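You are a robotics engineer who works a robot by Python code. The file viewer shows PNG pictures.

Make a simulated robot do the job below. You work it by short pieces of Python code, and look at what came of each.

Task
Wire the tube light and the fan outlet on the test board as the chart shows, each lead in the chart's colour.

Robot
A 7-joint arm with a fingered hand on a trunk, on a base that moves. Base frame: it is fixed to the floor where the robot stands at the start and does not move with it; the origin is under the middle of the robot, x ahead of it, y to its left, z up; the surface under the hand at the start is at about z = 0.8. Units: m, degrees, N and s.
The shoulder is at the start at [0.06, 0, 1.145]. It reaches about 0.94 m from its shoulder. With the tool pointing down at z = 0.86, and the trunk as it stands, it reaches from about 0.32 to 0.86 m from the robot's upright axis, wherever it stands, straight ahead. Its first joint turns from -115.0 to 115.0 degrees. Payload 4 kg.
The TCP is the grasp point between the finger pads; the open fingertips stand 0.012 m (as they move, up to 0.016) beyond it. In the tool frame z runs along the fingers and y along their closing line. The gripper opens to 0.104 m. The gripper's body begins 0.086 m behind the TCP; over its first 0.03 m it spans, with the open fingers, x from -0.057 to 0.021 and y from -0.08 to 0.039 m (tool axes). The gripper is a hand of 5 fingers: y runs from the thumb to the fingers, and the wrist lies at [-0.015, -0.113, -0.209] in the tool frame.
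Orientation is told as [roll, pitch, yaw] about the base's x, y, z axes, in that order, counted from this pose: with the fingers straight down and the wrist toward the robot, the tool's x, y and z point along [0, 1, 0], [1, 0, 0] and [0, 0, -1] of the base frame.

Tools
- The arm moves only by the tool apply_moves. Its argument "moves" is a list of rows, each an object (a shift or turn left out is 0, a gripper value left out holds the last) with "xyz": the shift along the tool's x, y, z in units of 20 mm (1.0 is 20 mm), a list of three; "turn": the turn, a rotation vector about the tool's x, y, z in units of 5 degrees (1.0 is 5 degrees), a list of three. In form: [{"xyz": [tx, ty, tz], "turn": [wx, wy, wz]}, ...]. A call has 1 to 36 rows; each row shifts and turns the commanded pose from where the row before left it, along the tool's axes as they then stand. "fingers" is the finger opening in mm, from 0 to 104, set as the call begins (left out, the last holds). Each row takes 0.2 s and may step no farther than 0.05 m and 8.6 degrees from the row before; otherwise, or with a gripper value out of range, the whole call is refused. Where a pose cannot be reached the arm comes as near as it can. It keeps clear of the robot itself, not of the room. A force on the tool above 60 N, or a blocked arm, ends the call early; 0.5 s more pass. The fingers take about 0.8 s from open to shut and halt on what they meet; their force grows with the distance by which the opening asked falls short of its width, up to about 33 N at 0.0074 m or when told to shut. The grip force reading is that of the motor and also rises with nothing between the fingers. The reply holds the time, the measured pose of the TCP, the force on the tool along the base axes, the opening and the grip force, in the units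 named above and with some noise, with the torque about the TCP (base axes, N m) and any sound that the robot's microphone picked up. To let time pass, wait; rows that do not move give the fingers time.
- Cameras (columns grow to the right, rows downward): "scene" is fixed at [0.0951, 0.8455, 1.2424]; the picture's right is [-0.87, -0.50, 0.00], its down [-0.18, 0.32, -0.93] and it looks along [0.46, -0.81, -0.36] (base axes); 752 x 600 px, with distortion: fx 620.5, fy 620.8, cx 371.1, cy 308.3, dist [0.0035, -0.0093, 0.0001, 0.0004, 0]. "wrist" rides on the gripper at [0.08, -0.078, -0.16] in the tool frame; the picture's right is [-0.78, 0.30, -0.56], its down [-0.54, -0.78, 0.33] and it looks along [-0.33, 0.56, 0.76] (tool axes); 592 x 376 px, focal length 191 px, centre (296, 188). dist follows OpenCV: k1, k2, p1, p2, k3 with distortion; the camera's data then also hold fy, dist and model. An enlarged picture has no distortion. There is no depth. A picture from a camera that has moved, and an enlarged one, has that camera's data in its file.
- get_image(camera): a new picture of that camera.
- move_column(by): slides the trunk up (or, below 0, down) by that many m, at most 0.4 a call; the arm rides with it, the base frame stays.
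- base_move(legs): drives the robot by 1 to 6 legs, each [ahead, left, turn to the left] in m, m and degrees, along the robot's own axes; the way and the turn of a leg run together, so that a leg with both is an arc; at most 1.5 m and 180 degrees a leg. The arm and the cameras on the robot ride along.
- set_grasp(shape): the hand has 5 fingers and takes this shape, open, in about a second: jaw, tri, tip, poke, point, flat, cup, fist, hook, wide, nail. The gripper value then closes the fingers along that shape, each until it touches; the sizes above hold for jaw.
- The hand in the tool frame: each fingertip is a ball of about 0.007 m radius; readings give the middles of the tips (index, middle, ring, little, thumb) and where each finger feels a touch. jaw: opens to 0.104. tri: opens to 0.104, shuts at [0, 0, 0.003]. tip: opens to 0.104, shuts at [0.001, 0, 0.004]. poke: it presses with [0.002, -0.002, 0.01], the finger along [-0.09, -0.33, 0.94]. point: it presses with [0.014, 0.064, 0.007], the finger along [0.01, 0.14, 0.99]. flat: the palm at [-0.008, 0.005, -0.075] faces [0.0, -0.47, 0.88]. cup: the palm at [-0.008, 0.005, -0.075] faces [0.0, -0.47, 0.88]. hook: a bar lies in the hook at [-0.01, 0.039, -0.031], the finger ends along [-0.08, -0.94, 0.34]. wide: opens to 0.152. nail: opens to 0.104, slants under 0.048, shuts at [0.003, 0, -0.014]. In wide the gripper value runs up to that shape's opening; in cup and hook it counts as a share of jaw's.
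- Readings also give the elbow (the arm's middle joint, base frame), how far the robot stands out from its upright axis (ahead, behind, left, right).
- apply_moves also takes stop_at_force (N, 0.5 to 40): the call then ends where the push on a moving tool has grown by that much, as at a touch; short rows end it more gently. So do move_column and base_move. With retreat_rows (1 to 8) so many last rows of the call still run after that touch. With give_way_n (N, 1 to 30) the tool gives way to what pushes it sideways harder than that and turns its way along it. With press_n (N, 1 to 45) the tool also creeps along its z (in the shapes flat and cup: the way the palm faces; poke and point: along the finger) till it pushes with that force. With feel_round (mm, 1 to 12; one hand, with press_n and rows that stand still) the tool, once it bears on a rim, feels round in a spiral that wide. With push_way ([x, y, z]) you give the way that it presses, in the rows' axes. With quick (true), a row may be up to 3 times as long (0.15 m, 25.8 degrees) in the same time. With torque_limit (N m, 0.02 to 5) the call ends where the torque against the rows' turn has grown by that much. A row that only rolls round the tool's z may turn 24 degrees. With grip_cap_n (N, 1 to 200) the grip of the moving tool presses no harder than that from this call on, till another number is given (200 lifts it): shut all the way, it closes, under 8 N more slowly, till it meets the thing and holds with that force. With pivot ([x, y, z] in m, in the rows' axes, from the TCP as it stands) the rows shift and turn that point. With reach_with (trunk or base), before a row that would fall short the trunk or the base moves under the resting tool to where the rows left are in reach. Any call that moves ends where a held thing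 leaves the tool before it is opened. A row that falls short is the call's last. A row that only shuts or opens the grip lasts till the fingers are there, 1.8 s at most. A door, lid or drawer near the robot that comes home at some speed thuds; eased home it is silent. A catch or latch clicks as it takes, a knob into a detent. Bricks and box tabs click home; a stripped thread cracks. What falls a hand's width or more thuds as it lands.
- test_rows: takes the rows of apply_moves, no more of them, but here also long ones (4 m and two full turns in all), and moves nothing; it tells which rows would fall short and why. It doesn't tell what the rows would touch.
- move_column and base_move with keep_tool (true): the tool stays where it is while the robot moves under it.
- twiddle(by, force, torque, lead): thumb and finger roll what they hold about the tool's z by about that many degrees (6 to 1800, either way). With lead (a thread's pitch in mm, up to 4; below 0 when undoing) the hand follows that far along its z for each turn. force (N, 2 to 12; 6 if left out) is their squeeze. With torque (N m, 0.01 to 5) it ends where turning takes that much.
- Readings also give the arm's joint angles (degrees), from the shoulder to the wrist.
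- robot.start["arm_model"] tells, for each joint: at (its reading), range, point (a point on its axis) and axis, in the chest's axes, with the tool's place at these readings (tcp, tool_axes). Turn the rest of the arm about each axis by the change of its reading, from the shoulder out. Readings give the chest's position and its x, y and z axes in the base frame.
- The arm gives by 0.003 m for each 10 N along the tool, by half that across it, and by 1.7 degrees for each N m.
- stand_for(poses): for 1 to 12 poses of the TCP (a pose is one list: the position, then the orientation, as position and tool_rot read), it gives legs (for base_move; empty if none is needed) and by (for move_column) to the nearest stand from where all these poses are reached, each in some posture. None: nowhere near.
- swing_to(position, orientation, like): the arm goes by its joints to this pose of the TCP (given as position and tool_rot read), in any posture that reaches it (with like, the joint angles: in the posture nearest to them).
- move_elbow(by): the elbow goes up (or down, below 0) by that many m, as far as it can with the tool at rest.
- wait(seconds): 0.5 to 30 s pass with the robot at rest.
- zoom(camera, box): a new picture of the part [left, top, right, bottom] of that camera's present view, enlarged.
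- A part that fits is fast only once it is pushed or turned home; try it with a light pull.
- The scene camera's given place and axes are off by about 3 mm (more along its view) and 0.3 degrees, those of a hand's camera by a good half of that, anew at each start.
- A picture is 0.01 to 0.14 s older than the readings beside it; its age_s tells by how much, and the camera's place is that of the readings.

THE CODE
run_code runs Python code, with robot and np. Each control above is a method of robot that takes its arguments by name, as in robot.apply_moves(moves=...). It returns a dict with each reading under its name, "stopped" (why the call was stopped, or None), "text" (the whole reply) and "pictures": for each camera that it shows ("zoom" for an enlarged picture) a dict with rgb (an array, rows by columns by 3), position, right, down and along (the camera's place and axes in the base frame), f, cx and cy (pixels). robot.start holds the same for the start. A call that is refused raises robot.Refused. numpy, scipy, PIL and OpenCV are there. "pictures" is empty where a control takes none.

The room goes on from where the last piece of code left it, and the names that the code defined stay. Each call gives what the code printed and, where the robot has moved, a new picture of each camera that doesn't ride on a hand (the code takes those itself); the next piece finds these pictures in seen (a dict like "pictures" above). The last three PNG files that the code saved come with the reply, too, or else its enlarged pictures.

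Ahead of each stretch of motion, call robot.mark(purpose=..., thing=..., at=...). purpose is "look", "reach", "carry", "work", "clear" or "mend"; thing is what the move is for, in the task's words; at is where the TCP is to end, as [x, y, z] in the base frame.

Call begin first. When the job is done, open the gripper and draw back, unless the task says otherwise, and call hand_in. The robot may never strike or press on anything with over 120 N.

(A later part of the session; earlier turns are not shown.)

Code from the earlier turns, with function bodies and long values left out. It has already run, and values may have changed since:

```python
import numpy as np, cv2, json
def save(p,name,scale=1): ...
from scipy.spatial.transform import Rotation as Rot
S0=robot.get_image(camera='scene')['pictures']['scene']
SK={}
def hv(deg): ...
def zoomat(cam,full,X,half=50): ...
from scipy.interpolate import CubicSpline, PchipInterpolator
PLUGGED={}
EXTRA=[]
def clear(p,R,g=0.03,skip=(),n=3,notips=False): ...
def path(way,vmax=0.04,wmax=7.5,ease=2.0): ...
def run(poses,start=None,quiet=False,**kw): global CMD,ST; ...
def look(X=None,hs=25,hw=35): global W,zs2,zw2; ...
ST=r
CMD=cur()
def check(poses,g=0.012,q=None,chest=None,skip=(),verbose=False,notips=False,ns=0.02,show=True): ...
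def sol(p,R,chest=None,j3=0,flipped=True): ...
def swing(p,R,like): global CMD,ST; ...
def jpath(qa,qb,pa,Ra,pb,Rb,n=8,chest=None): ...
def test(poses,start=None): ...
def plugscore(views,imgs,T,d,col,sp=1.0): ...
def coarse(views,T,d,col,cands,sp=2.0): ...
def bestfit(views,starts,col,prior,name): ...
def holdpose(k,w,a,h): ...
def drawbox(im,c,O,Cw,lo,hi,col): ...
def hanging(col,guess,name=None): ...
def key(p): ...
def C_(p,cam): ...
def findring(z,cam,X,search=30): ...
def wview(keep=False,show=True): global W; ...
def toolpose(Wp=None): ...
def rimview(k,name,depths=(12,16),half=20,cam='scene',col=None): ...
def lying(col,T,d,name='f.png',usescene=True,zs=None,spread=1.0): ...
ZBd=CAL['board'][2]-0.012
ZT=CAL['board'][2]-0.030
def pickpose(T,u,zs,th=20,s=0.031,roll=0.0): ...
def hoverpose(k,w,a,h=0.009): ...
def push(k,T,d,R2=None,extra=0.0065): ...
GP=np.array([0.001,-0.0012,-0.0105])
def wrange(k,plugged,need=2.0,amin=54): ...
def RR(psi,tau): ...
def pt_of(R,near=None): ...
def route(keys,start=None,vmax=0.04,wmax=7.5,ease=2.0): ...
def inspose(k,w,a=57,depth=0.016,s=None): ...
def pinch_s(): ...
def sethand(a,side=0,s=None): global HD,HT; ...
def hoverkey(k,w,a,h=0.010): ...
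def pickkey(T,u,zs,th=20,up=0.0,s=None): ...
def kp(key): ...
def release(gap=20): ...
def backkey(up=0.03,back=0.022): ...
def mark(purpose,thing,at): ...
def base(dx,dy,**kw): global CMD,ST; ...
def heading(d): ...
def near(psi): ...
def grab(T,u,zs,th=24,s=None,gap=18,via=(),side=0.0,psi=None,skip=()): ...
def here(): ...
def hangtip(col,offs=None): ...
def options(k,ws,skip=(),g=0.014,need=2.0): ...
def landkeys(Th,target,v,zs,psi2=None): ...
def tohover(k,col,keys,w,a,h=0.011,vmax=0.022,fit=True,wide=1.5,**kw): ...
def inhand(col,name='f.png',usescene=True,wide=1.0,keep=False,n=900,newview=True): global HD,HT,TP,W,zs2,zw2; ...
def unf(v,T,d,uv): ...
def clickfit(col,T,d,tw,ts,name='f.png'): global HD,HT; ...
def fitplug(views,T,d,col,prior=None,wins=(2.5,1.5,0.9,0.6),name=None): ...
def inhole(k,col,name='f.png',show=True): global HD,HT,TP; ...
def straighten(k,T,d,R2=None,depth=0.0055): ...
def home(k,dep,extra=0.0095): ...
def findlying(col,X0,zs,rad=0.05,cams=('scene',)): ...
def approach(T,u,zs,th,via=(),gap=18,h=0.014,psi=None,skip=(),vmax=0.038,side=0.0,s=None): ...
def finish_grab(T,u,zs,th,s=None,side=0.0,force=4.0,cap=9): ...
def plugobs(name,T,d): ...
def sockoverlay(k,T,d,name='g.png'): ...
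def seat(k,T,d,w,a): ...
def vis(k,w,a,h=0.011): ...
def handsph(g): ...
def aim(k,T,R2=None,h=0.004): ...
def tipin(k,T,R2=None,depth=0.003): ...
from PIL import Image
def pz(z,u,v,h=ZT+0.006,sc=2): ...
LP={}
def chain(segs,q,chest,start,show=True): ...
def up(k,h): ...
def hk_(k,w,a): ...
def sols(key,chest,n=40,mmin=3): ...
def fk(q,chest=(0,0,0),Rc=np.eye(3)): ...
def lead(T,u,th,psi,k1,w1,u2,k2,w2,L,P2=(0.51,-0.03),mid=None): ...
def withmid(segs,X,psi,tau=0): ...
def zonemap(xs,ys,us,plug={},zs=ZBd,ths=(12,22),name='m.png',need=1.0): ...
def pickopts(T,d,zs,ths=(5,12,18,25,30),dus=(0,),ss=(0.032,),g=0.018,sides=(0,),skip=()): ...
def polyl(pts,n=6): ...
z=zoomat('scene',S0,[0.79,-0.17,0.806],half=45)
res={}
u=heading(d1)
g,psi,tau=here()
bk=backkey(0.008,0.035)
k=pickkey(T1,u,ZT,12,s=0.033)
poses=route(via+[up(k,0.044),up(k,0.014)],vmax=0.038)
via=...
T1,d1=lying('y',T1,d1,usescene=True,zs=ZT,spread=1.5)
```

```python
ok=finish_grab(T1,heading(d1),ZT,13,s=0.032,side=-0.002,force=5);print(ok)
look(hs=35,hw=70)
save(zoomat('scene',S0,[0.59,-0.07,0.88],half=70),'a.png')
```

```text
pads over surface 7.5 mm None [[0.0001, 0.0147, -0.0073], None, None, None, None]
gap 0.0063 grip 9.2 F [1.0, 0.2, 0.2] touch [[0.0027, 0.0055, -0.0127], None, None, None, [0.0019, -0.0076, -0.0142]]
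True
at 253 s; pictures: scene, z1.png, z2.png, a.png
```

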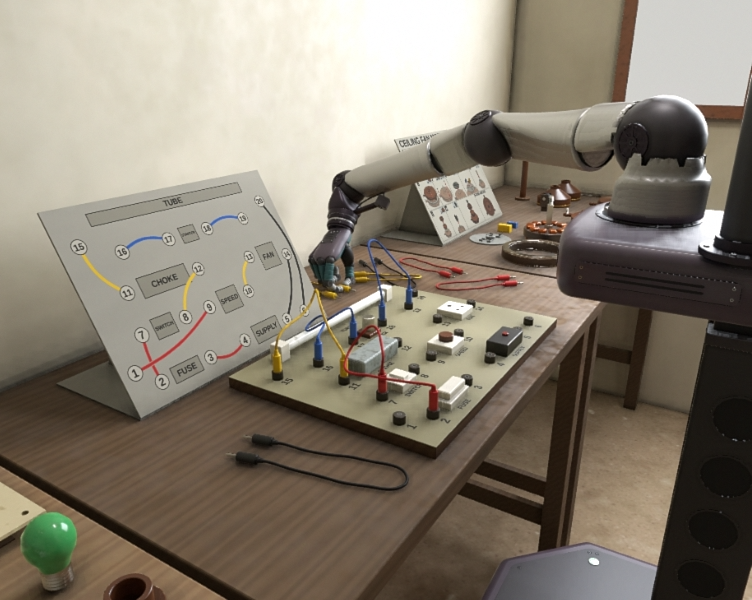

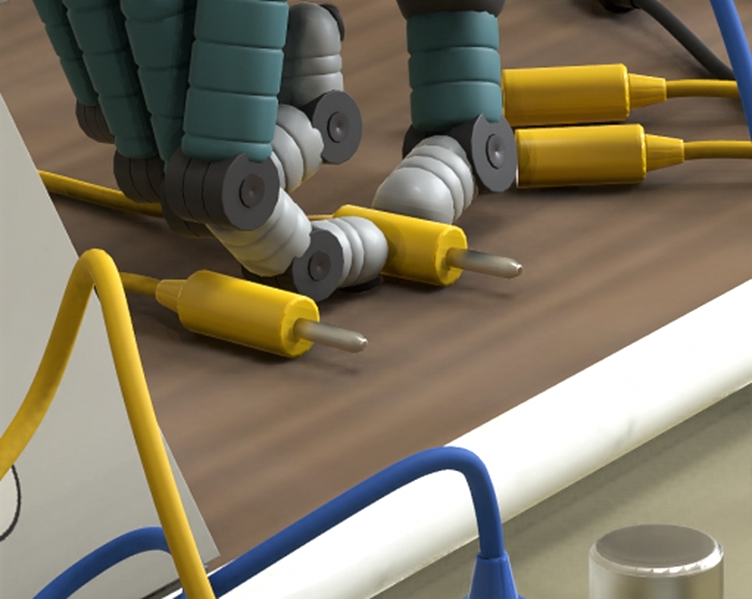

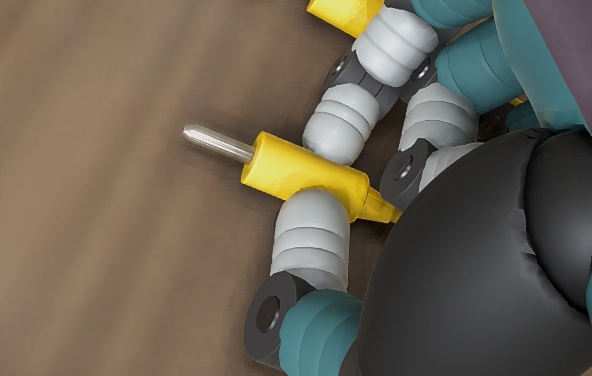

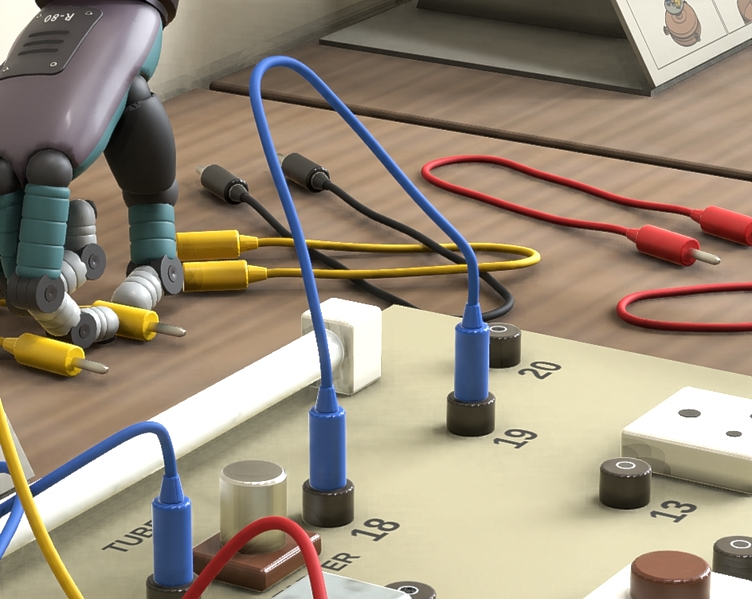

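```python
EXTRA[:]=[e for e in EXTRA if e[0] not in('yR1n','barch')]
EXTRA.append(('barch',polyl([[0.588,-0.031,0.87],[0.598,-0.032,0.91],[0.612,-0.04,0.945],[0.613,-0.055,0.952],[0.60,-0.09,0.92],[0.584,-0.126,0.885]]),0.004))
def RR3(psi,tau,rho=0): return Rot.from_rotvec(-np.radians(rho)*hv(psi-90)).as_matrix()@RR(psi,tau)
RHO=[0.0]
def here():
    p,R=CMD;y=R[:,1];n=np.cross(y,[0,0,1.0]);psi=heading(n)+90;rho=-np.degrees(np.arcsin(y[2]))
    R0_=Rot.from_rotvec(np.radians(rho)*hv(psi-90)).as_matrix()@R;tau=np.degrees(np.arctan2(R0_[:,2]@hv(psi+90),-R0_[2,2]));RHO[0]=rho
    return p+R@GP,(psi+180)%360-180,tau
def route(keys,start=None,vmax=0.04,wmax=7.5,ease=2.0):
    global CMD
    old=CMD;CMD=start or CMD;g_,psi,tau=here();CMD=old;psi+=360*np.round((keys[0][1]-psi)/360)
    K=np.array([np.r_[g_,psi,tau,RHO[0]]]+[np.r_[k[0],k[1],k[2],k[3] if len(k)>3 else 0] for k in keys])
    d=np.maximum(np.linalg.norm(np.diff(K[:,:3],axis=0),axis=1)/vmax,np.linalg.norm(np.diff(K[:,3:],axis=0),axis=1)/wmax)+1e-3
    t=np.r_[0,np.cumsum(d)];V=PchipInterpolator(t,K)(np.linspace(0,t[-1],max(12,int(t[-1]*3))));way=[]
    for v in V: Rv=RR3(*v[3:]);way.append((v[:3]-Rv@GP,Rv))
    return path(way,vmax,wmax,ease)
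def kp(k): R=RR3(k[1],k[2],k[3] if len(k)>3 else 0);return k[0]-R@GP,R
def up(k,h): return (k[0]+[0,0,h],)+tuple(k[1:])
g,psi,tau=here();print(g,psi,tau,RHO,np.abs(kp((g,psi,tau,RHO[0]))[1]-CMD[1]).max())
ks=[(g+[0,0,0.03],psi,tau),(np.array([0.765,-0.185,0.93]),psi+3,0),(np.array([0.73,-0.19,1.06]),psi+12,-25,5),(np.array([0.63,-0.265,1.11]),115,-38,12),(np.array([0.49,-0.20,1.11]),140,-42,20),(np.array([0.392,0.0,1.095]),158,-44,24)]
poses=route(ks,vmax=0.032,ease=3);q=check(poses,ns=0,verbose=True);test(poses)
options(12,[55,60,65,70,75]);sethand(80,0,0.033)
hk=hoverkey(12,68,64)
chain([('in',[(np.array([0.385,0.0,1.05]),158,-44,24),(np.array([0.44,0.0,0.985]),158,-48,16),up(hk,0.03),hk])],q,np.array(ST['chest position']),poses[-1]);
```

```text
[ 0.7726 -0.1906  0.8029] 85.73744203678598 13.0 [np.float64(-0.0)] 6.661338147750939e-16
0 [ 0.7713 -0.1893  0.8002] [ 31.  94.  55.  30. -24.  84. -94.] 0.0001 (5.2, 'table', 'ttip')
1 [ 0.7713 -0.1893  0.8183] [ 31.  92.  56.  33. -24.  84. -93.] 0.0 (22.0, 'yR2n', 'tip')
2 [ 0.7709 -0.1885  0.8467] [ 34.  88.  56.  38. -23.  83. -92.] 0.0 (47.6, 'yR2n', 'tip')
3 [ 0.7693 -0.186   0.8775] [ 38.  83.  58.  47. -23.  78. -92.] 0.0001 (75.2, 'chart', 'ipip')
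4 [ 0.767  -0.184   0.9084] [ 42.  78.  60.  55. -23.  74. -93.] 0.0 (74.8, 'chart', 'ipip')
5 [ 0.764  -0.184   0.9392] [ 45.  74.  62.  62. -23.  70. -95.] 0.0 (81.0, 'chart', 'ipip')
6 [ 0.7596 -0.1846  0.9699] [ 49.  70.  65.  68. -23.  66. -97.] 0.0 (92.3, 'chart', 'ipip')
7 [ 0.7536 -0.1856  1.0003] [ 53.  66.  68.  73. -24.  63. -99.] 0.0 (105.3, 'chart', 'lpip')
8 [ 0.7451 -0.1871  1.03  ] [  58.   63.   71.   79.  -24.   60. -103.] 0.0 (120.9, 'chart', 'lpip')
9 [ 0.731  -0.1907  1.0565] [  64.   61.   76.   84.  -24.   59. -108.] 0.0 (144.6, 'chart', 'lpip')
10 [ 0.7121 -0.2077  1.0739] [  70.   60.   80.   87.  -24.   60. -114.] 0.0 (178.2, 'chart', 'lpip')
11 [ 0.6924 -0.2281  1.0863] [  75.   61.   83.   89.  -24.   63. -120.] 0.0 (195.1, 'barch', 'ipip')
12 [ 0.6705 -0.2477  1.0959] [  80.   61.   86.   90.  -24.   66. -126.] 0.0 (211.4, 'barch', 'ipip')
13 [ 0.6438 -0.2617  1.1019] [  85.   63.   89.   92.  -24.   70. -132.] 0.0 (223.8, 'barch', 'idip')
14 [ 0.6131 -0.2589  1.1024] [  90.   63.   92.   97.  -24.   72. -137.] 0.0 (223.0, 'barch', 'idip')
15 [ 0.5837 -0.2491  1.1025] [  94.   64.   95.  101.  -24.   74. -141.] 0.0 (221.7, 'barch', 'idip')
16 [ 0.5557 -0.2359  1.1027] [  98.   64.   98.  106.  -25.   75. -145.] 0.0 (222.4, 'barch', 'idip')
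17 [ 0.529  -0.2201  1.1028] [ 101.   65.  101.  110.  -24.   77. -147.] 0.0 (225.3, 'barch', 'idip')
18 [ 0.504  -0.2019  1.1029] [ 104.   66.  103.  115.  -24.   78. -150.] 0.0 (230.1, 'barch', 'idip')
19 [ 0.4817 -0.1804  1.1027] [ 106.   66.  106.  119.  -24.   78. -151.] 0.0 (234.4, 'barch', 'itip')
20 [ 0.4621 -0.1565  1.1017] [ 108.   67.  109.  124.  -23.   78. -151.] 0.0 (236.1, 'barch', 'ttip')
21 [ 0.4449 -0.1307  1.1001] [ 108.   67.  112.  128.  -22.   76. -151.] 0.0 (235.2, 'barch', 'ttip')
22 [ 0.4301 -0.1036  1.098 ] [ 108.   67.  114.  132.  -20.   74. -150.] 0.0 (235.3, 'barch', 'tip')
23 [ 0.4178 -0.0752  1.0956] [ 106.   66.  117.  135.  -19.   71. -149.] 0.0 (234.6, 'barch', 'tip')
24 [ 0.4079 -0.046   1.093 ] [ 104.   64.  119.  138.  -17.   67. -146.] 0.0 (232.5, 'supply', 'idip')
25 [ 0.401  -0.0185  1.0905] [ 100.   62.  120.  140.  -16.   62. -144.] 0.0 (229.9, 'supply', 'idip')
26 [ 0.3977 -0.0008  1.0889] [  97.   60.  121.  141.  -15.   59. -142.] 0.0 (228.5, 'supply', 'idip')
27 [0.3966 0.0068 1.0882] [  96.   59.  121.  142.  -15.   58. -142.] 0.0001 (228.2, 'supply', 'idip')
rows 28 ik err 0.0001 margin 4 q end [  96.   59.  121.  142.  -15.   58. -142.] clear (5.2, 'table', 'ttip', 0) arm 0.050
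every row is in reach
12 w 55 final a 59 (2.6, 'fan', 'cam') tip-in a 64 (3.8, 'fan', 'cam')
12 w 60 final a 59 (2.6, 'fan', 'cam') tip-in a 64 (3.8, 'fan', 'cam')
12 w 65 final a 59 (2.6, 'fan', 'cam') tip-in a 64 (3.8, 'fan', 'cam')
12 w 70 final a 59 (2.0, 'barch', 'wr2') tip-in a 67 (3.1, 'barch', 'wr2')
12 w 75 final a None (-2.9, 'barch', 'wr2') tip-in a None (-2.9, 'barch', 'wr2')
   in 8 err 0.000 margin 0 j7 dq 14 [  63.  100.   67.  107.  -30.   55. -172.]
at 253 s; pictures: scene
```

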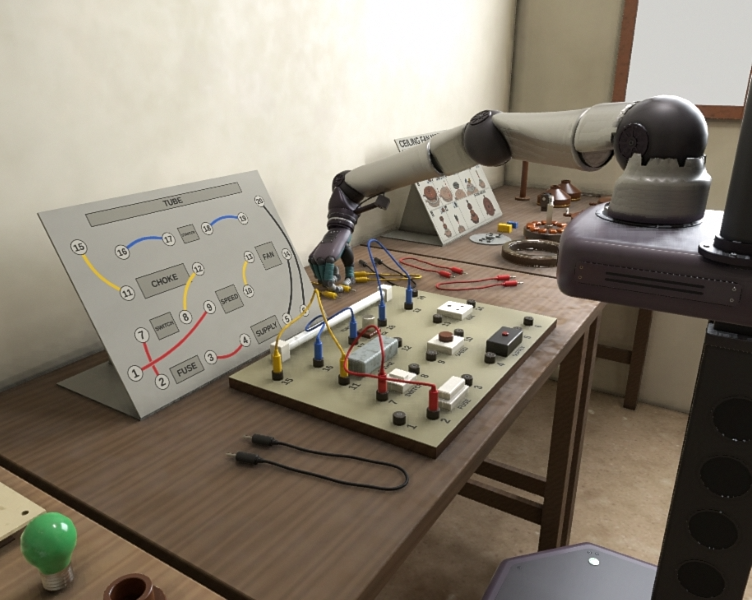

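```python
ks[-1]=(np.array([0.395,0.0,1.095]),155,-44,24)
poses=route(ks,vmax=0.032,ease=3);mark('carry','yellow lead for 12-8',poses[-1][0])
if test(poses):
    r=run(poses,grip_cap_n=11)
    Th=hangtip('y',offs=[0.38,0.055,0.885])
```

```text
every row is in reach
t 258.7 pos [0.399, 0.0064, 1.0894] rot [-44.0, 24.3, 154.8] F [-0.6, 0.6, -0.5] gap 0.0044 grip 11.6 q [90.5, 69.4, 122.9, 142.1, -26.5, 60.6, -126.2] stopped None
{'touch': [[0.0019, 0.0043, -0.0113], None, None, None, [0.0022, -0.0056, -0.0128]], "joints allow a turn about the tool's z of": [60.0, -110.0]}
  off mm [-0.9212 -0.1468  1.1536] deg [-0.13 -0.27 -0.2 ]
hang guess [0.391 0.063 0.895] 16.9
scores [np.float64(51.5), np.float64(51.6)]
hanging tip [0.3877 0.0622 0.8652] [-0.0612 -0.0861 -0.9944] from pinch [-0.0073  0.0622 -0.2298]
at 260 s; pictures: scene, h.png
```

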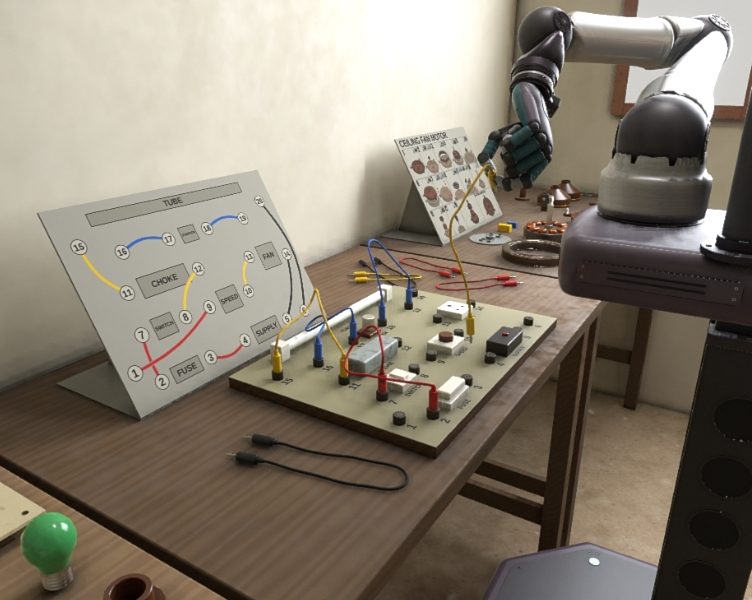

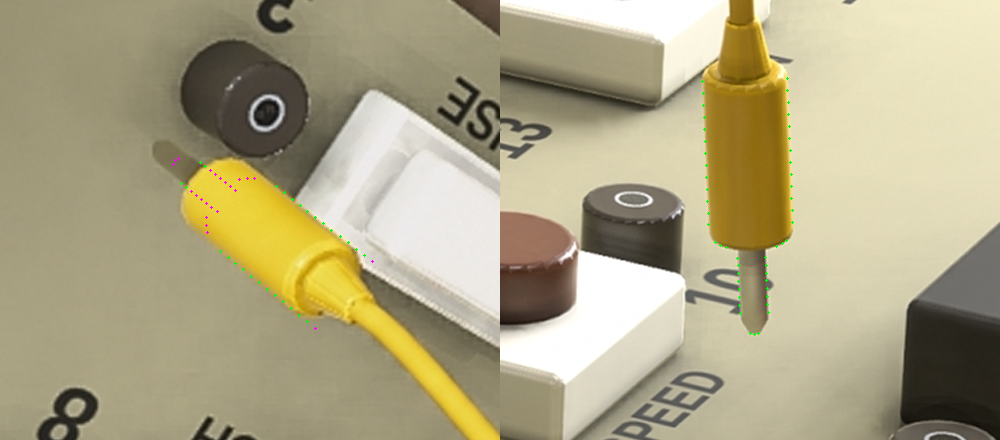

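```python
def landkeys(Th,target,v,zs,psi2=None):
    g,psi,tau=here();rho=RHO[0];off=Th-g;td=np.r_[target,zs]-off;v=hv(v)
    return [(td+[0,0,0.006]-0.003*v,psi,tau,rho),(td+0.019*v-[0,0,0.02],psi,tau,rho),(td+0.052*v-[0,0,0.07],psi if psi2 is None else psi2,tau,rho*0.8)]
w,a=65,59;sethand(80,0,0.034)
lk=landkeys(Th,[0.366,0.056],0,ZBd);print(lk)
hk=hoverkey(12,w,63);mark('carry','yellow plug for socket 12',kp(hk)[0])
mid=(np.array([0.478,0.016,0.925]),155,-52,8)
poses=route(lk+[mid],vmax=0.02,ease=2.5);check(poses,ns=0)
if test(poses): r=run(poses)
save(zoomat('scene',S0,[0.45,0.05,0.87],half=75),'a.png')
W=robot.get_image(camera='wrist')['pictures']['wrist'];Image.fromarray(W['rgb']).resize((1184,752),Image.LANCZOS).save('b.png')
```

```text
[(array([ 0.3703, -0.0062,  1.054 ]), np.float64(155.0), np.float64(-43.99999999999999), np.float64(24.00000000000001)), (array([ 0.3923, -0.0062,  1.028 ]), np.float64(155.0), np.float64(-43.99999999999999), np.float64(24.00000000000001)), (array([ 0.4253, -0.0062,  0.978 ]), np.float64(155.0), np.float64(-43.99999999999999), np.float64(19.20000000000001))]
rows 14 ik err 0.0002 margin 3 q end [  72.   90.   75.  126.  -45.   51. -147.] clear (74.8, 'knob', 'idip', 13) arm 0.135
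every row is in reach
t 262.8 pos [0.4811, 0.0241, 0.9193] rot [-51.7, 7.9, 155.2] F [-0.5, -0.1, -0.1] gap 0.0055 grip 4.9 q [72.3, 90.0, 76.0, 126.3, -44.5, 51.5, -146.9] stopped None
{'touch': [[0.0023, 0.0023, -0.0103], None, None, None, [0.0033, -0.0077, -0.0131]], "joints allow a turn about the tool's z of": [90.0, -120.0]}
  off mm [-0.296  -0.1252  0.0882] deg [-0.23  0.22  0.16]
at 263 s; pictures: scene, a.png, b.png
```

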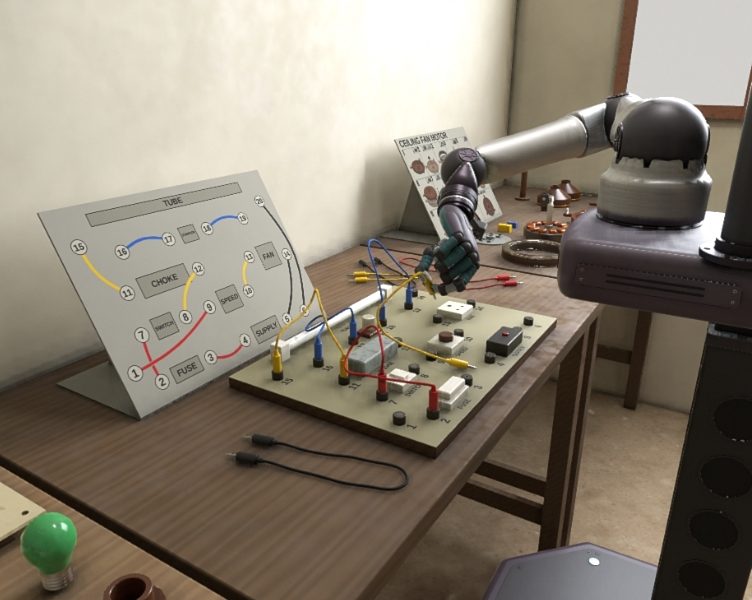

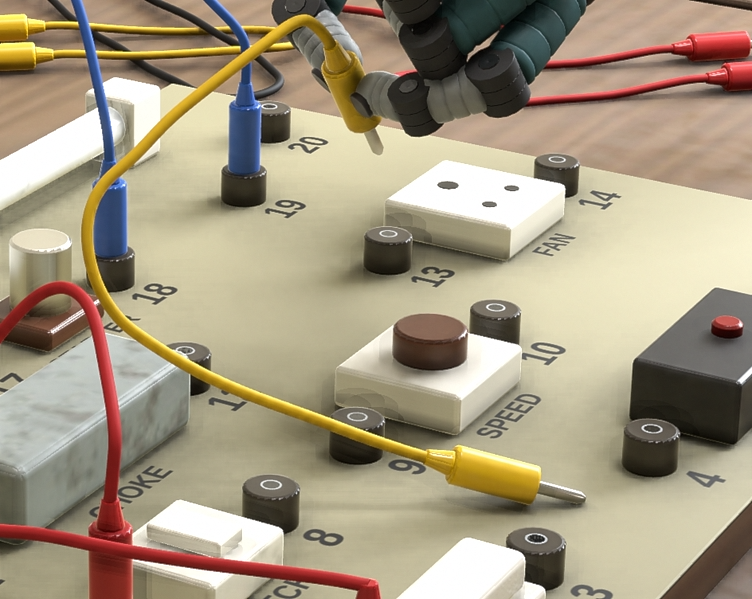

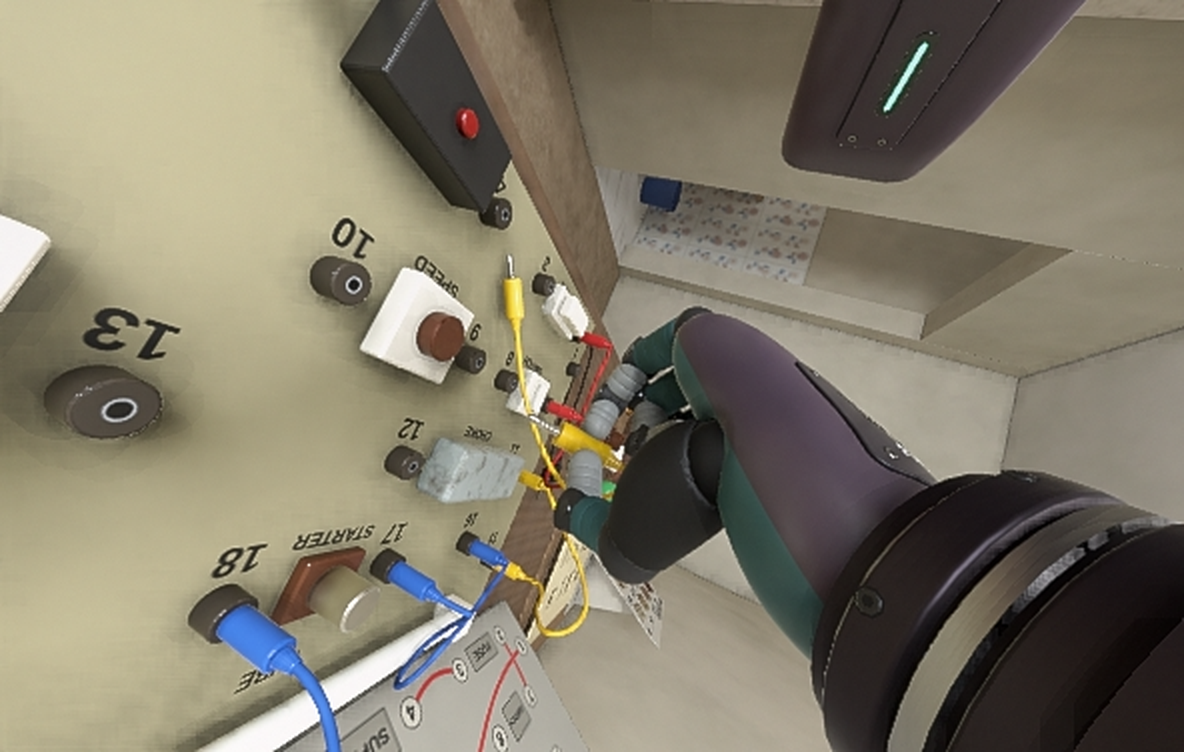

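```python
hk=hoverkey(12,w,63)
poses=route([(hk[0]+[-0.008,-0.003,0.018],hk[1],hk[2]+3,2),hk],vmax=0.018,ease=2.5);check(poses,ns=0)
if test(poses):
    r=run(poses);T,d=inhand('y',wide=1.5);print('tip-socket',(T-SK[12])*1000,d)
save(zoomat('scene',S0,[0.47,0.05,0.85],half=65),'a.png')
```

```text
rows 7 ik err 0.0001 margin 11 q end [  67.  107.   72.  109.  -41.   57. -161.] clear (22.8, 'fan', 'cam', 6) arm 0.038
every row is in reach
t 264.6 pos [0.5326, 0.0509, 0.8704] rot [-62.9, 0.1, 155.1] F [0.4, -0.1, 0.5] gap 0.0055 grip 4.7 q [67.6, 106.9, 72.1, 109.6, -41.0, 57.0, -161.8] stopped None
{'touch': [[0.0007, 0.0031, -0.0099], None, None, None, [0.003, -0.0076, -0.0124]], "joints allow a turn about the tool's z of": [20.0, -130.0]}
  off mm [0.1107 0.7448 1.5401] deg [-0.13 -0.05  0.1 ]
rings [4, 9, 10, 12, 13] corr [-1.12  1.12  0.23 -1.    0.42  0.13] max res 0.7
scores [np.float64(44.5), np.float64(44.6), np.float64(44.6), np.float64(44.5), np.float64(44.5)]
a 82.3 side 1.6 s 33.2 axis off pinch [-0.2  1.6  0.8]
tip-socket [-1.2435  1.243  12.0037] [-0.1625 -0.2875 -0.9439]
at 265 s; pictures: scene, f.png, a.png
```

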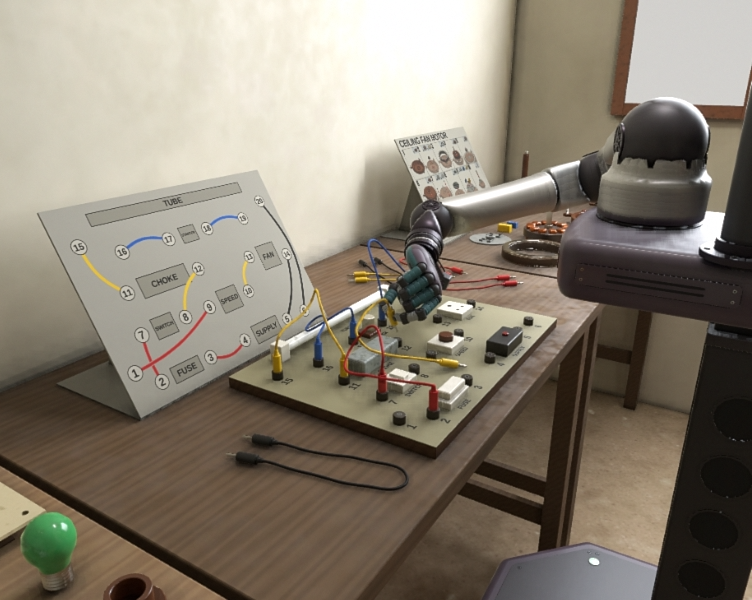

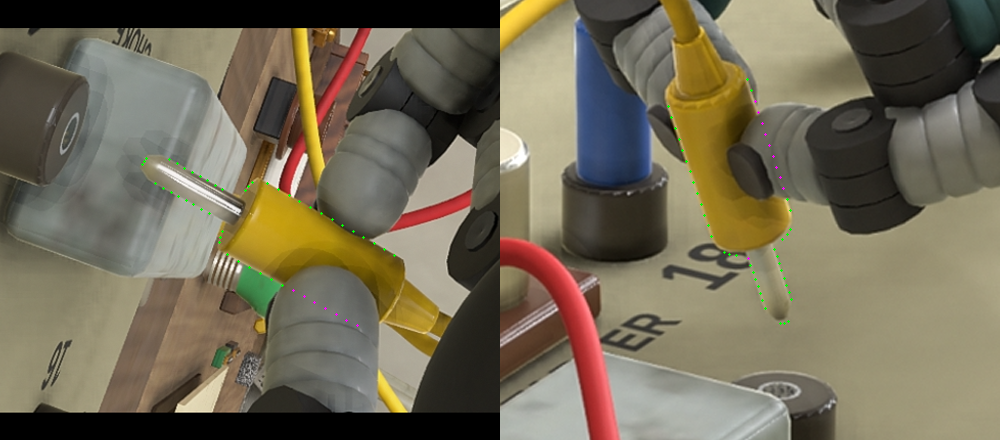

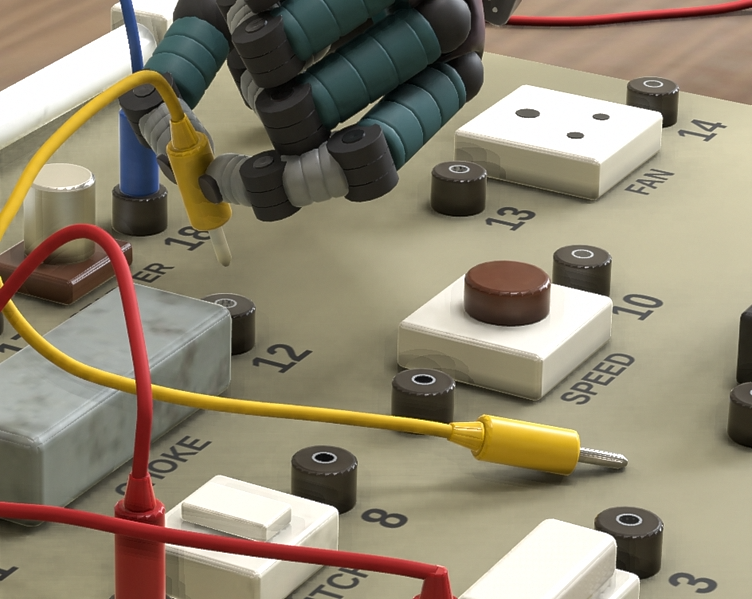

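```python
mark('work','yellow plug into socket 12',inspose(12,w,a,s=pinch_s())[0])
r=tipin(12,T,depth=0.004)
T,d=inhole(12,'y')
for a_ in(58,59,60,61): print(a_,clear(*inspose(12,w,a_,depth=0.020,s=pinch_s()),0.014,skip=('s12',)))
```

```text
t 266.9 pos [0.5336, 0.0504, 0.8543] rot [-62.9, 0.1, 155.0] F [0.5, 0.5, 0.1] gap 0.0055 grip 4.9 q [67.4, 108.2, 70.7, 108.1, -41.7, 57.1, -163.4] stopped None
{'touch': [[0.0044, 0.0026, -0.0109], None, None, None, [0.0014, -0.0065, -0.0118]], "joints allow a turn about the tool's z of": [10.0, -130.0]}
  off mm [-0.4274  1.2068  0.1607] deg [-0.13 -0.05 -0.  ]
depth 0.6 lean [-0.189 -0.336] a 85.7 s 31.2
58 [(6.9, 'fan', 'cam'), (12.3, 'choke', 'idip'), (13.0, 'knob', 'iprox')]
59 [(3.8, 'fan', 'cam'), (12.3, 'choke', 'idip'), (12.3, 'knob', 'iprox')]
60 [(0.7, 'fan', 'cam'), (11.5, 'knob', 'iprox'), (12.3, 'barch', 'wr2')]
61 [(-2.4, 'fan', 'cam'), (9.6, 'board', 'cam'), (10.7, 'knob', 'iprox')]
at 267 s; pictures: scene, f.png
```

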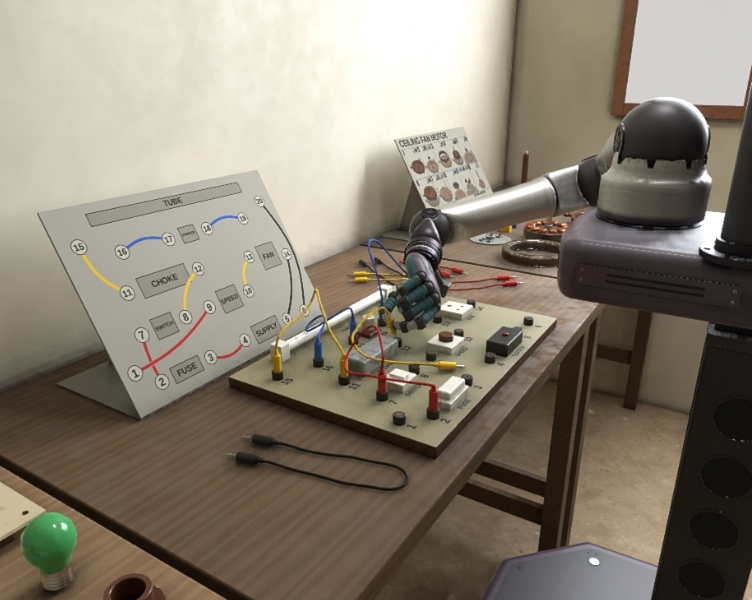

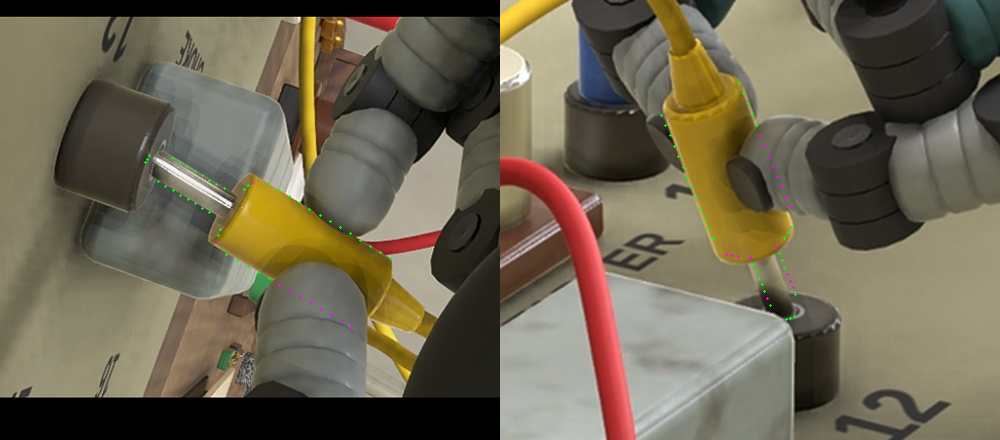

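```python
a=58
ok=seat(12,T,d,w,a)
if ok: PLUGGED[12]='y'
save(zoomat('scene',S0,[0.48,0.06,0.85],half=60),'a.png')
W=robot.get_image(camera='wrist')['pictures']['wrist'];save(zoomat('wrist',W,SK[12]+[0,0,0.015],half=60),'b.png')
T1,d1=findlying('y',[0.42,0.06],ZBd,0.04);T1,d1=lying('y',T1,d1,usescene='only',zs=ZBd)
```

```text
t 270.5 pos [0.5276, 0.0393, 0.8402] rot [-58.1, 0.0, 154.9] F [-0.9, 2.3, 14.2] gap 0.0045 grip 28.0 q [66.5, 105.5, 68.8, 108.1, -42.6, 56.4, -160.5] stopped None
{'touch': [[0.002, 0.0049, -0.0072], None, None, None, [0.0019, -0.0064, -0.0086]], "joints allow a turn about the tool's z of": [20.0, -130.0], 'heard': 'snap'}
SNAP clear [(10.1, 'fan', 'cam')]
found [0.422  0.071  0.8242] 212 12.0
scores [np.float64(28.3), np.float64(28.3), np.float64(28.3), np.float64(28.3), np.float64(28.3)]
tip [0.3975 0.056  0.8241] u 212.7 slope -0.2 at30 [0.4227 0.0722 0.8242]
at 271 s; pictures: scene, a.png, b.png, f.png
```

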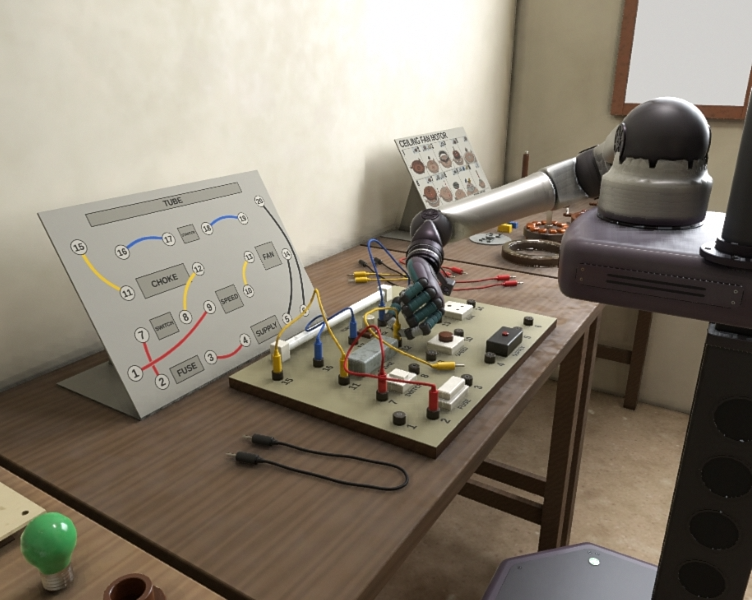

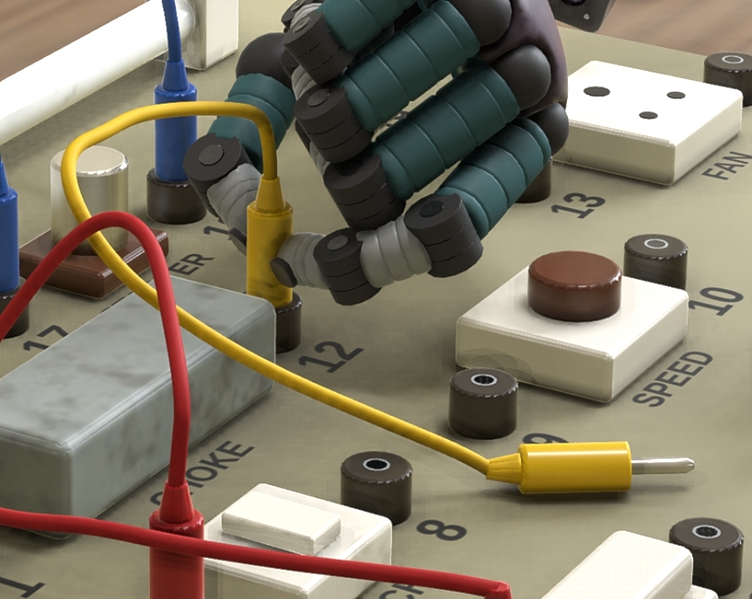

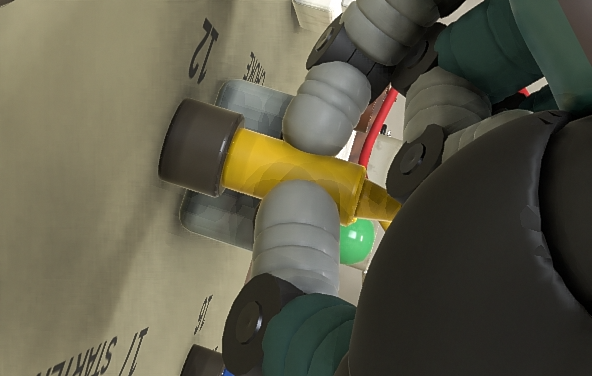

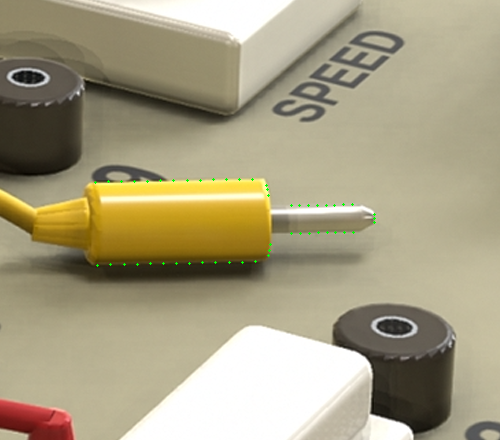

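```python
def bestpick(T,d,zs,ths=(5,10,15,20,25),dus=(-24,-18,-12,-6,0,6,12,18,24),ss=(0.028,0.031,0.034),g=0.016,sides=(0,),skip=(),n=12):
    u=heading(d);out=[]
    for s in ss:
      for du in dus:
        for sd in sides:
          for th in ths:
            Tt=T-s*hv(u)+s*hv(u+du);k=pickkey(Tt,u+du,zs,th,s=s);k=(k[0]+sd*hv(k[1]),k[1],k[2])
            c=clear(*kp(k),g,n=2,skip=('board','table') if zs==ZBd else('table',)+tuple(skip));out.append((c[0][0]-abs(du)*0.15+th*0.03,s,du,sd,th,c))
    for o in sorted(out,reverse=True)[:n]: print(o[1:])
bestpick(T1,d1,ZBd)
pickopts(T1,d1,ZBd,ths=(10,20),ss=(0.028,0.032),g=0.016)
```

```text
(0.028, -12, 0, 10, [(4.9, 'speed', 'tip'), (6.1, 's9', 'tip')])
(0.028, -12, 0, 5, [(4.8, 'speed', 'tip'), (5.4, 'fuse', 'ipip')])
(0.031, -18, 0, 10, [(5.3, 'speed', 'tip'), (5.9, 's8', 'rpip')])
(0.031, -18, 0, 5, [(5.2, 'speed', 'tip'), (7.3, 's9', 'tip')])
(0.034, -24, 0, 10, [(5.9, 's8', 'rpip'), (6.1, 'speed', 'tip')])
(0.034, -24, 0, 5, [(6.0, 'speed', 'tip'), (8.0, 's9', 'tip')])
(0.028, -12, 0, 15, [(3.9, 's8', 'rpip'), (5.1, 'speed', 'tip')])
(0.028, -6, 0, 5, [(2.7, 's9', 'tip'), (3.1, 'fuse', 'ipip')])
(0.031, -12, 0, 5, [(3.5, 's9', 'tip'), (6.5, 'speed', 'tip')])
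(0.034, -18, 0, 5, [(4.3, 's9', 'tip'), (6.9, 'speed', 'tip')])
(0.028, -6, 0, 10, [(2.3, 's9', 'tip'), (3.7, 'fuse', 'ipip')])
(0.031, -12, 0, 10, [(3.1, 's9', 'tip'), (6.6, 's8', 'rpip')])
s 0.028 du 0 side 0 th 10 [(-1.5, 's9', 'tip'), (2.6, 'fuse', 'ipip'), (8.0, 's3', 'idip')]
s 0.028 du 0 side 0 th 20 [(-2.4, 's9', 'tip'), (0.6, 'switch', 'lpip'), (1.7, 's8', 'ldip')]
s 0.032 du 0 side 0 th 10 [(-5.5, 's9', 'tip'), (3.0, 'fuse', 'ipip'), (6.9, 's8', 'rdip')]
s 0.032 du 0 side 0 th 20 [(-6.4, 's9', 'tip'), (-1.2, 'switch', 'lpip'), (0.7, 's8', 'rdip')]
at 271 s; pictures: none, as the robot has not moved
```

```python
def skew(T,d,du,s): u=heading(d);return T-s*hv(u)+s*hv(u+du),u+du
bk=backkey(0.012,0.03);mark('clear','yellow plug in socket 12',kp(bk)[0]);release(17)
Ts,us=skew(T1,d1,-15,0.031)
mark('reach','yellow lead, free plug',kp(pickkey(Ts,us,ZBd,10,s=0.031))[0])
r=approach(Ts,us,ZBd,10,via=[backkey(0.012,0.03),(np.array([0.47,0.015,0.895]),135,-32)],s=0.031,gap=16,h=0.016)
wview();T1,d1=lying('y',T1,d1,usescene=False,zs=ZBd);save(zoomat('scene',S0,[0.44,0.06,0.85],half=55),'a.png')
```

```text
rows 15 ik err 0.0001 margin 11 q end [ 30.  68.  50. 121. -29.  26. -72.] clear (6.5, 'P12', 'itip', 0) arm 0.041
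every row is in reach
t 275.4 pos [0.4242, 0.0749, 0.8295] rot [10.0, 0.3, 107.6] F [0.0, -0.3, 0.4] gap 0.0164 grip 0.2 q [30.2, 67.8, 50.1, 121.8, -29.5, 25.4, -72.1] stopped None
{"joints allow a turn about the tool's z of": [360.0, -170.0]}
  off mm [0.488  1.5381 2.052 ] deg [-0.29 -0.09 -0.1 ]
rings [1, 3, 4] corr [ 0.54  0.05 -1.86  0.33  0.21 -0.37] max res 0.6
scores [np.float64(32.4), np.float64(32.4), np.float64(32.4), np.float64(32.4), np.float64(32.4)]
tip [0.3976 0.0554 0.8243] u 212.9 slope 0.2 at30 [0.4228 0.0717 0.8242]
at 275 s; pictures: scene, f.png, a.png
```

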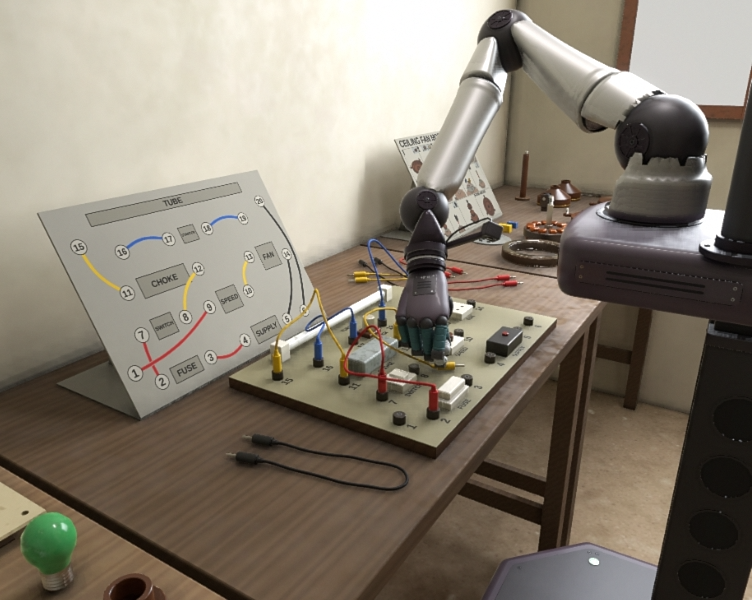

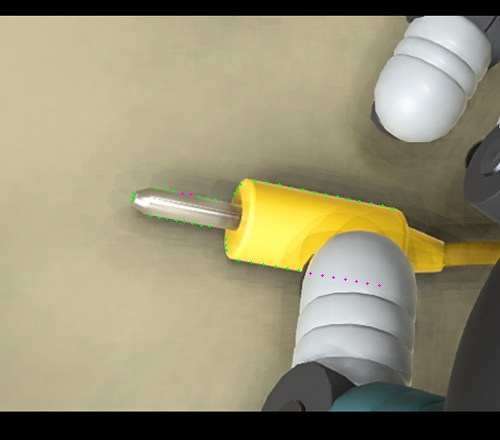

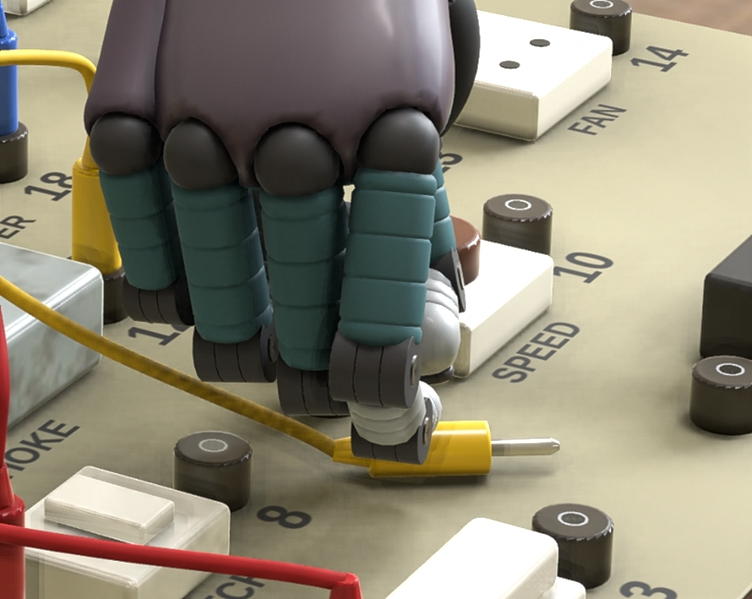

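```python
Ts,us=skew(T1,d1,-15,0.031)
ok=finish_grab(Ts,us,ZBd,10,s=0.031);print(ok)
look(hs=35,hw=60)
sethand(82,0,0.032);options(8,[45,50,55,60,65,70,75]);print([vis(8,w,62) for w in(50,60,70)])
```

```text
pads over surface 6.6 mm None [[0.0022, 0.0157, -0.0071], None, None, None, None]
gap 0.0059 grip 8.8 F [-0.6, 1.3, 0.5] touch [[0.0028, 0.0048, -0.0127], None, None, None, [0.0036, -0.007, -0.0142]]
True
8 w 45 final a 53 (3.8, 'switch', 'idip') tip-in a 59 (3.7, 'supply', 'cam')
8 w 50 final a 63 (2.3, 'board', 'cam') tip-in a 68 (3.4, 'board', 'cam')
8 w 55 final a 63 (2.3, 'board', 'cam') tip-in a 68 (3.4, 'board', 'cam')
8 w 60 final a 63 (2.3, 'board', 'cam') tip-in a 68 (3.4, 'board', 'cam')
8 w 65 final a 63 (2.3, 'board', 'cam') tip-in a 68 (3.4, 'board', 'cam')
8 w 70 final a 63 (2.3, 'board', 'cam') tip-in a 68 (3.4, 'board', 'cam')
8 w 75 final a 61 (2.7, 's13', 'cam') tip-in a 66 (3.6, 's13', 'cam')
[(np.float64(5.1), 'idip'), (np.float64(9.0), 'idip'), (np.float64(10.4), 'itip')]
at 279 s; pictures: scene, z1.png, z2.png
```

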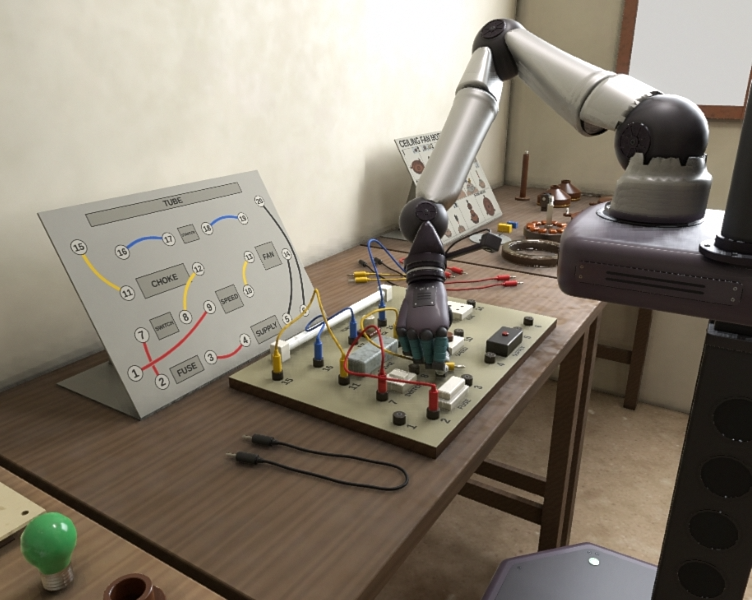

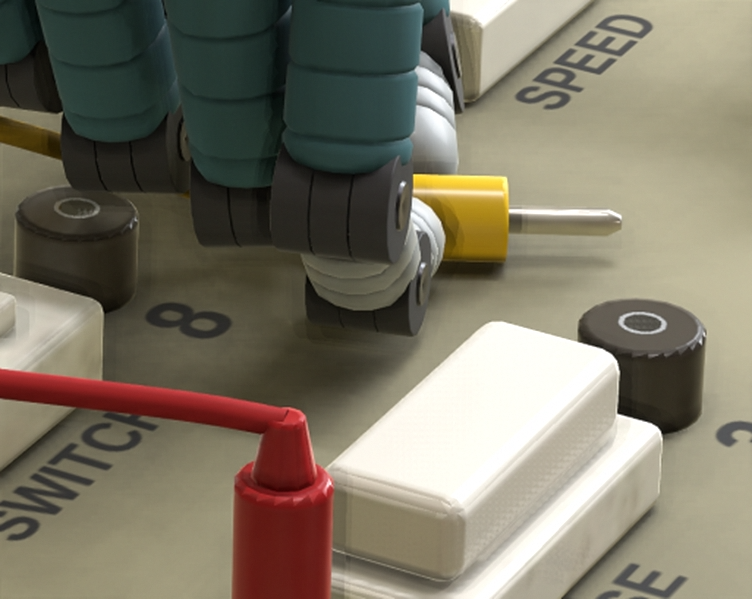

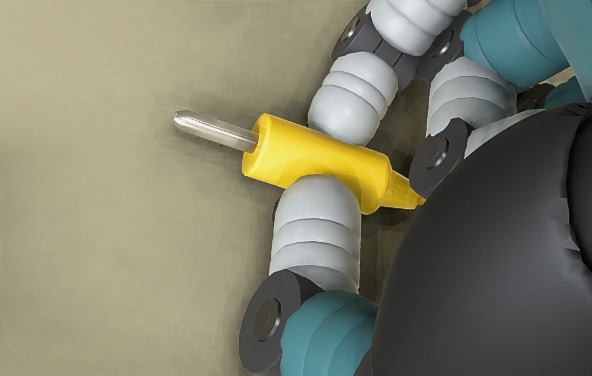

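```python
g,psi,tau=here();w,a=62,61
print(clear(*inspose(8,w,a,depth=0.021,s=0.032),0.014,skip=('s8',),n=5))
hk=hoverkey(8,w,66);mark('carry','yellow plug for socket 8',kp(hk)[0])
T,d=tohover(8,'y',[(g+[0,0,.03],psi,tau),(np.array([0.44,0.09,0.895]),130,-28)],w,66,grip_cap_n=11)
```

```text
[(9.4, 'board', 'cam'), (12.4, 'switch', 'idip'), (12.8, 'fuse', 'ipip'), (13.4, 'choke', 'tip'), (16.7, 's9', 'tmcp')]
rows 17 ik err 0.0000 margin 18 q end [  68.  113.   64.  123.  -54.   40. -154.] clear (3.7, 'board', 'ttip', 0) arm 0.071
every row is in reach
t 282.8 pos [0.4645, 0.121, 0.8694] rot [-65.9, -0.1, 152.1] F [0.4, 0.2, 0.5] gap 0.0063 grip 10.5 q [67.7, 112.0, 64.3, 122.8, -52.9, 39.6, -153.9] stopped None
{'touch': [[0.0039, 0.0049, -0.0124], None, None, None, [0.0036, -0.0071, -0.0139]], "joints allow a turn about the tool's z of": [0.0, -110.0]}
  off mm [-1.326  -0.6392  0.7753] deg [-0.04  0.14  0.1 ]
rings [3, 4] corr [-0.34  0.47  0.13 -0.21  0.03 -0.09] max res 0.2
scores [np.float64(46.5), np.float64(47.5), np.float64(47.5), np.float64(48.5), np.float64(48.5)]
a 81.7 side -8.4 s 32.8 axis off pinch [ 0.5  0.8 -2.4]
tip-socket [ 2.9008 -3.4555 12.1694] [ 0.002  -0.3068 -0.9518]
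at 283 s; pictures: scene, f.png
```

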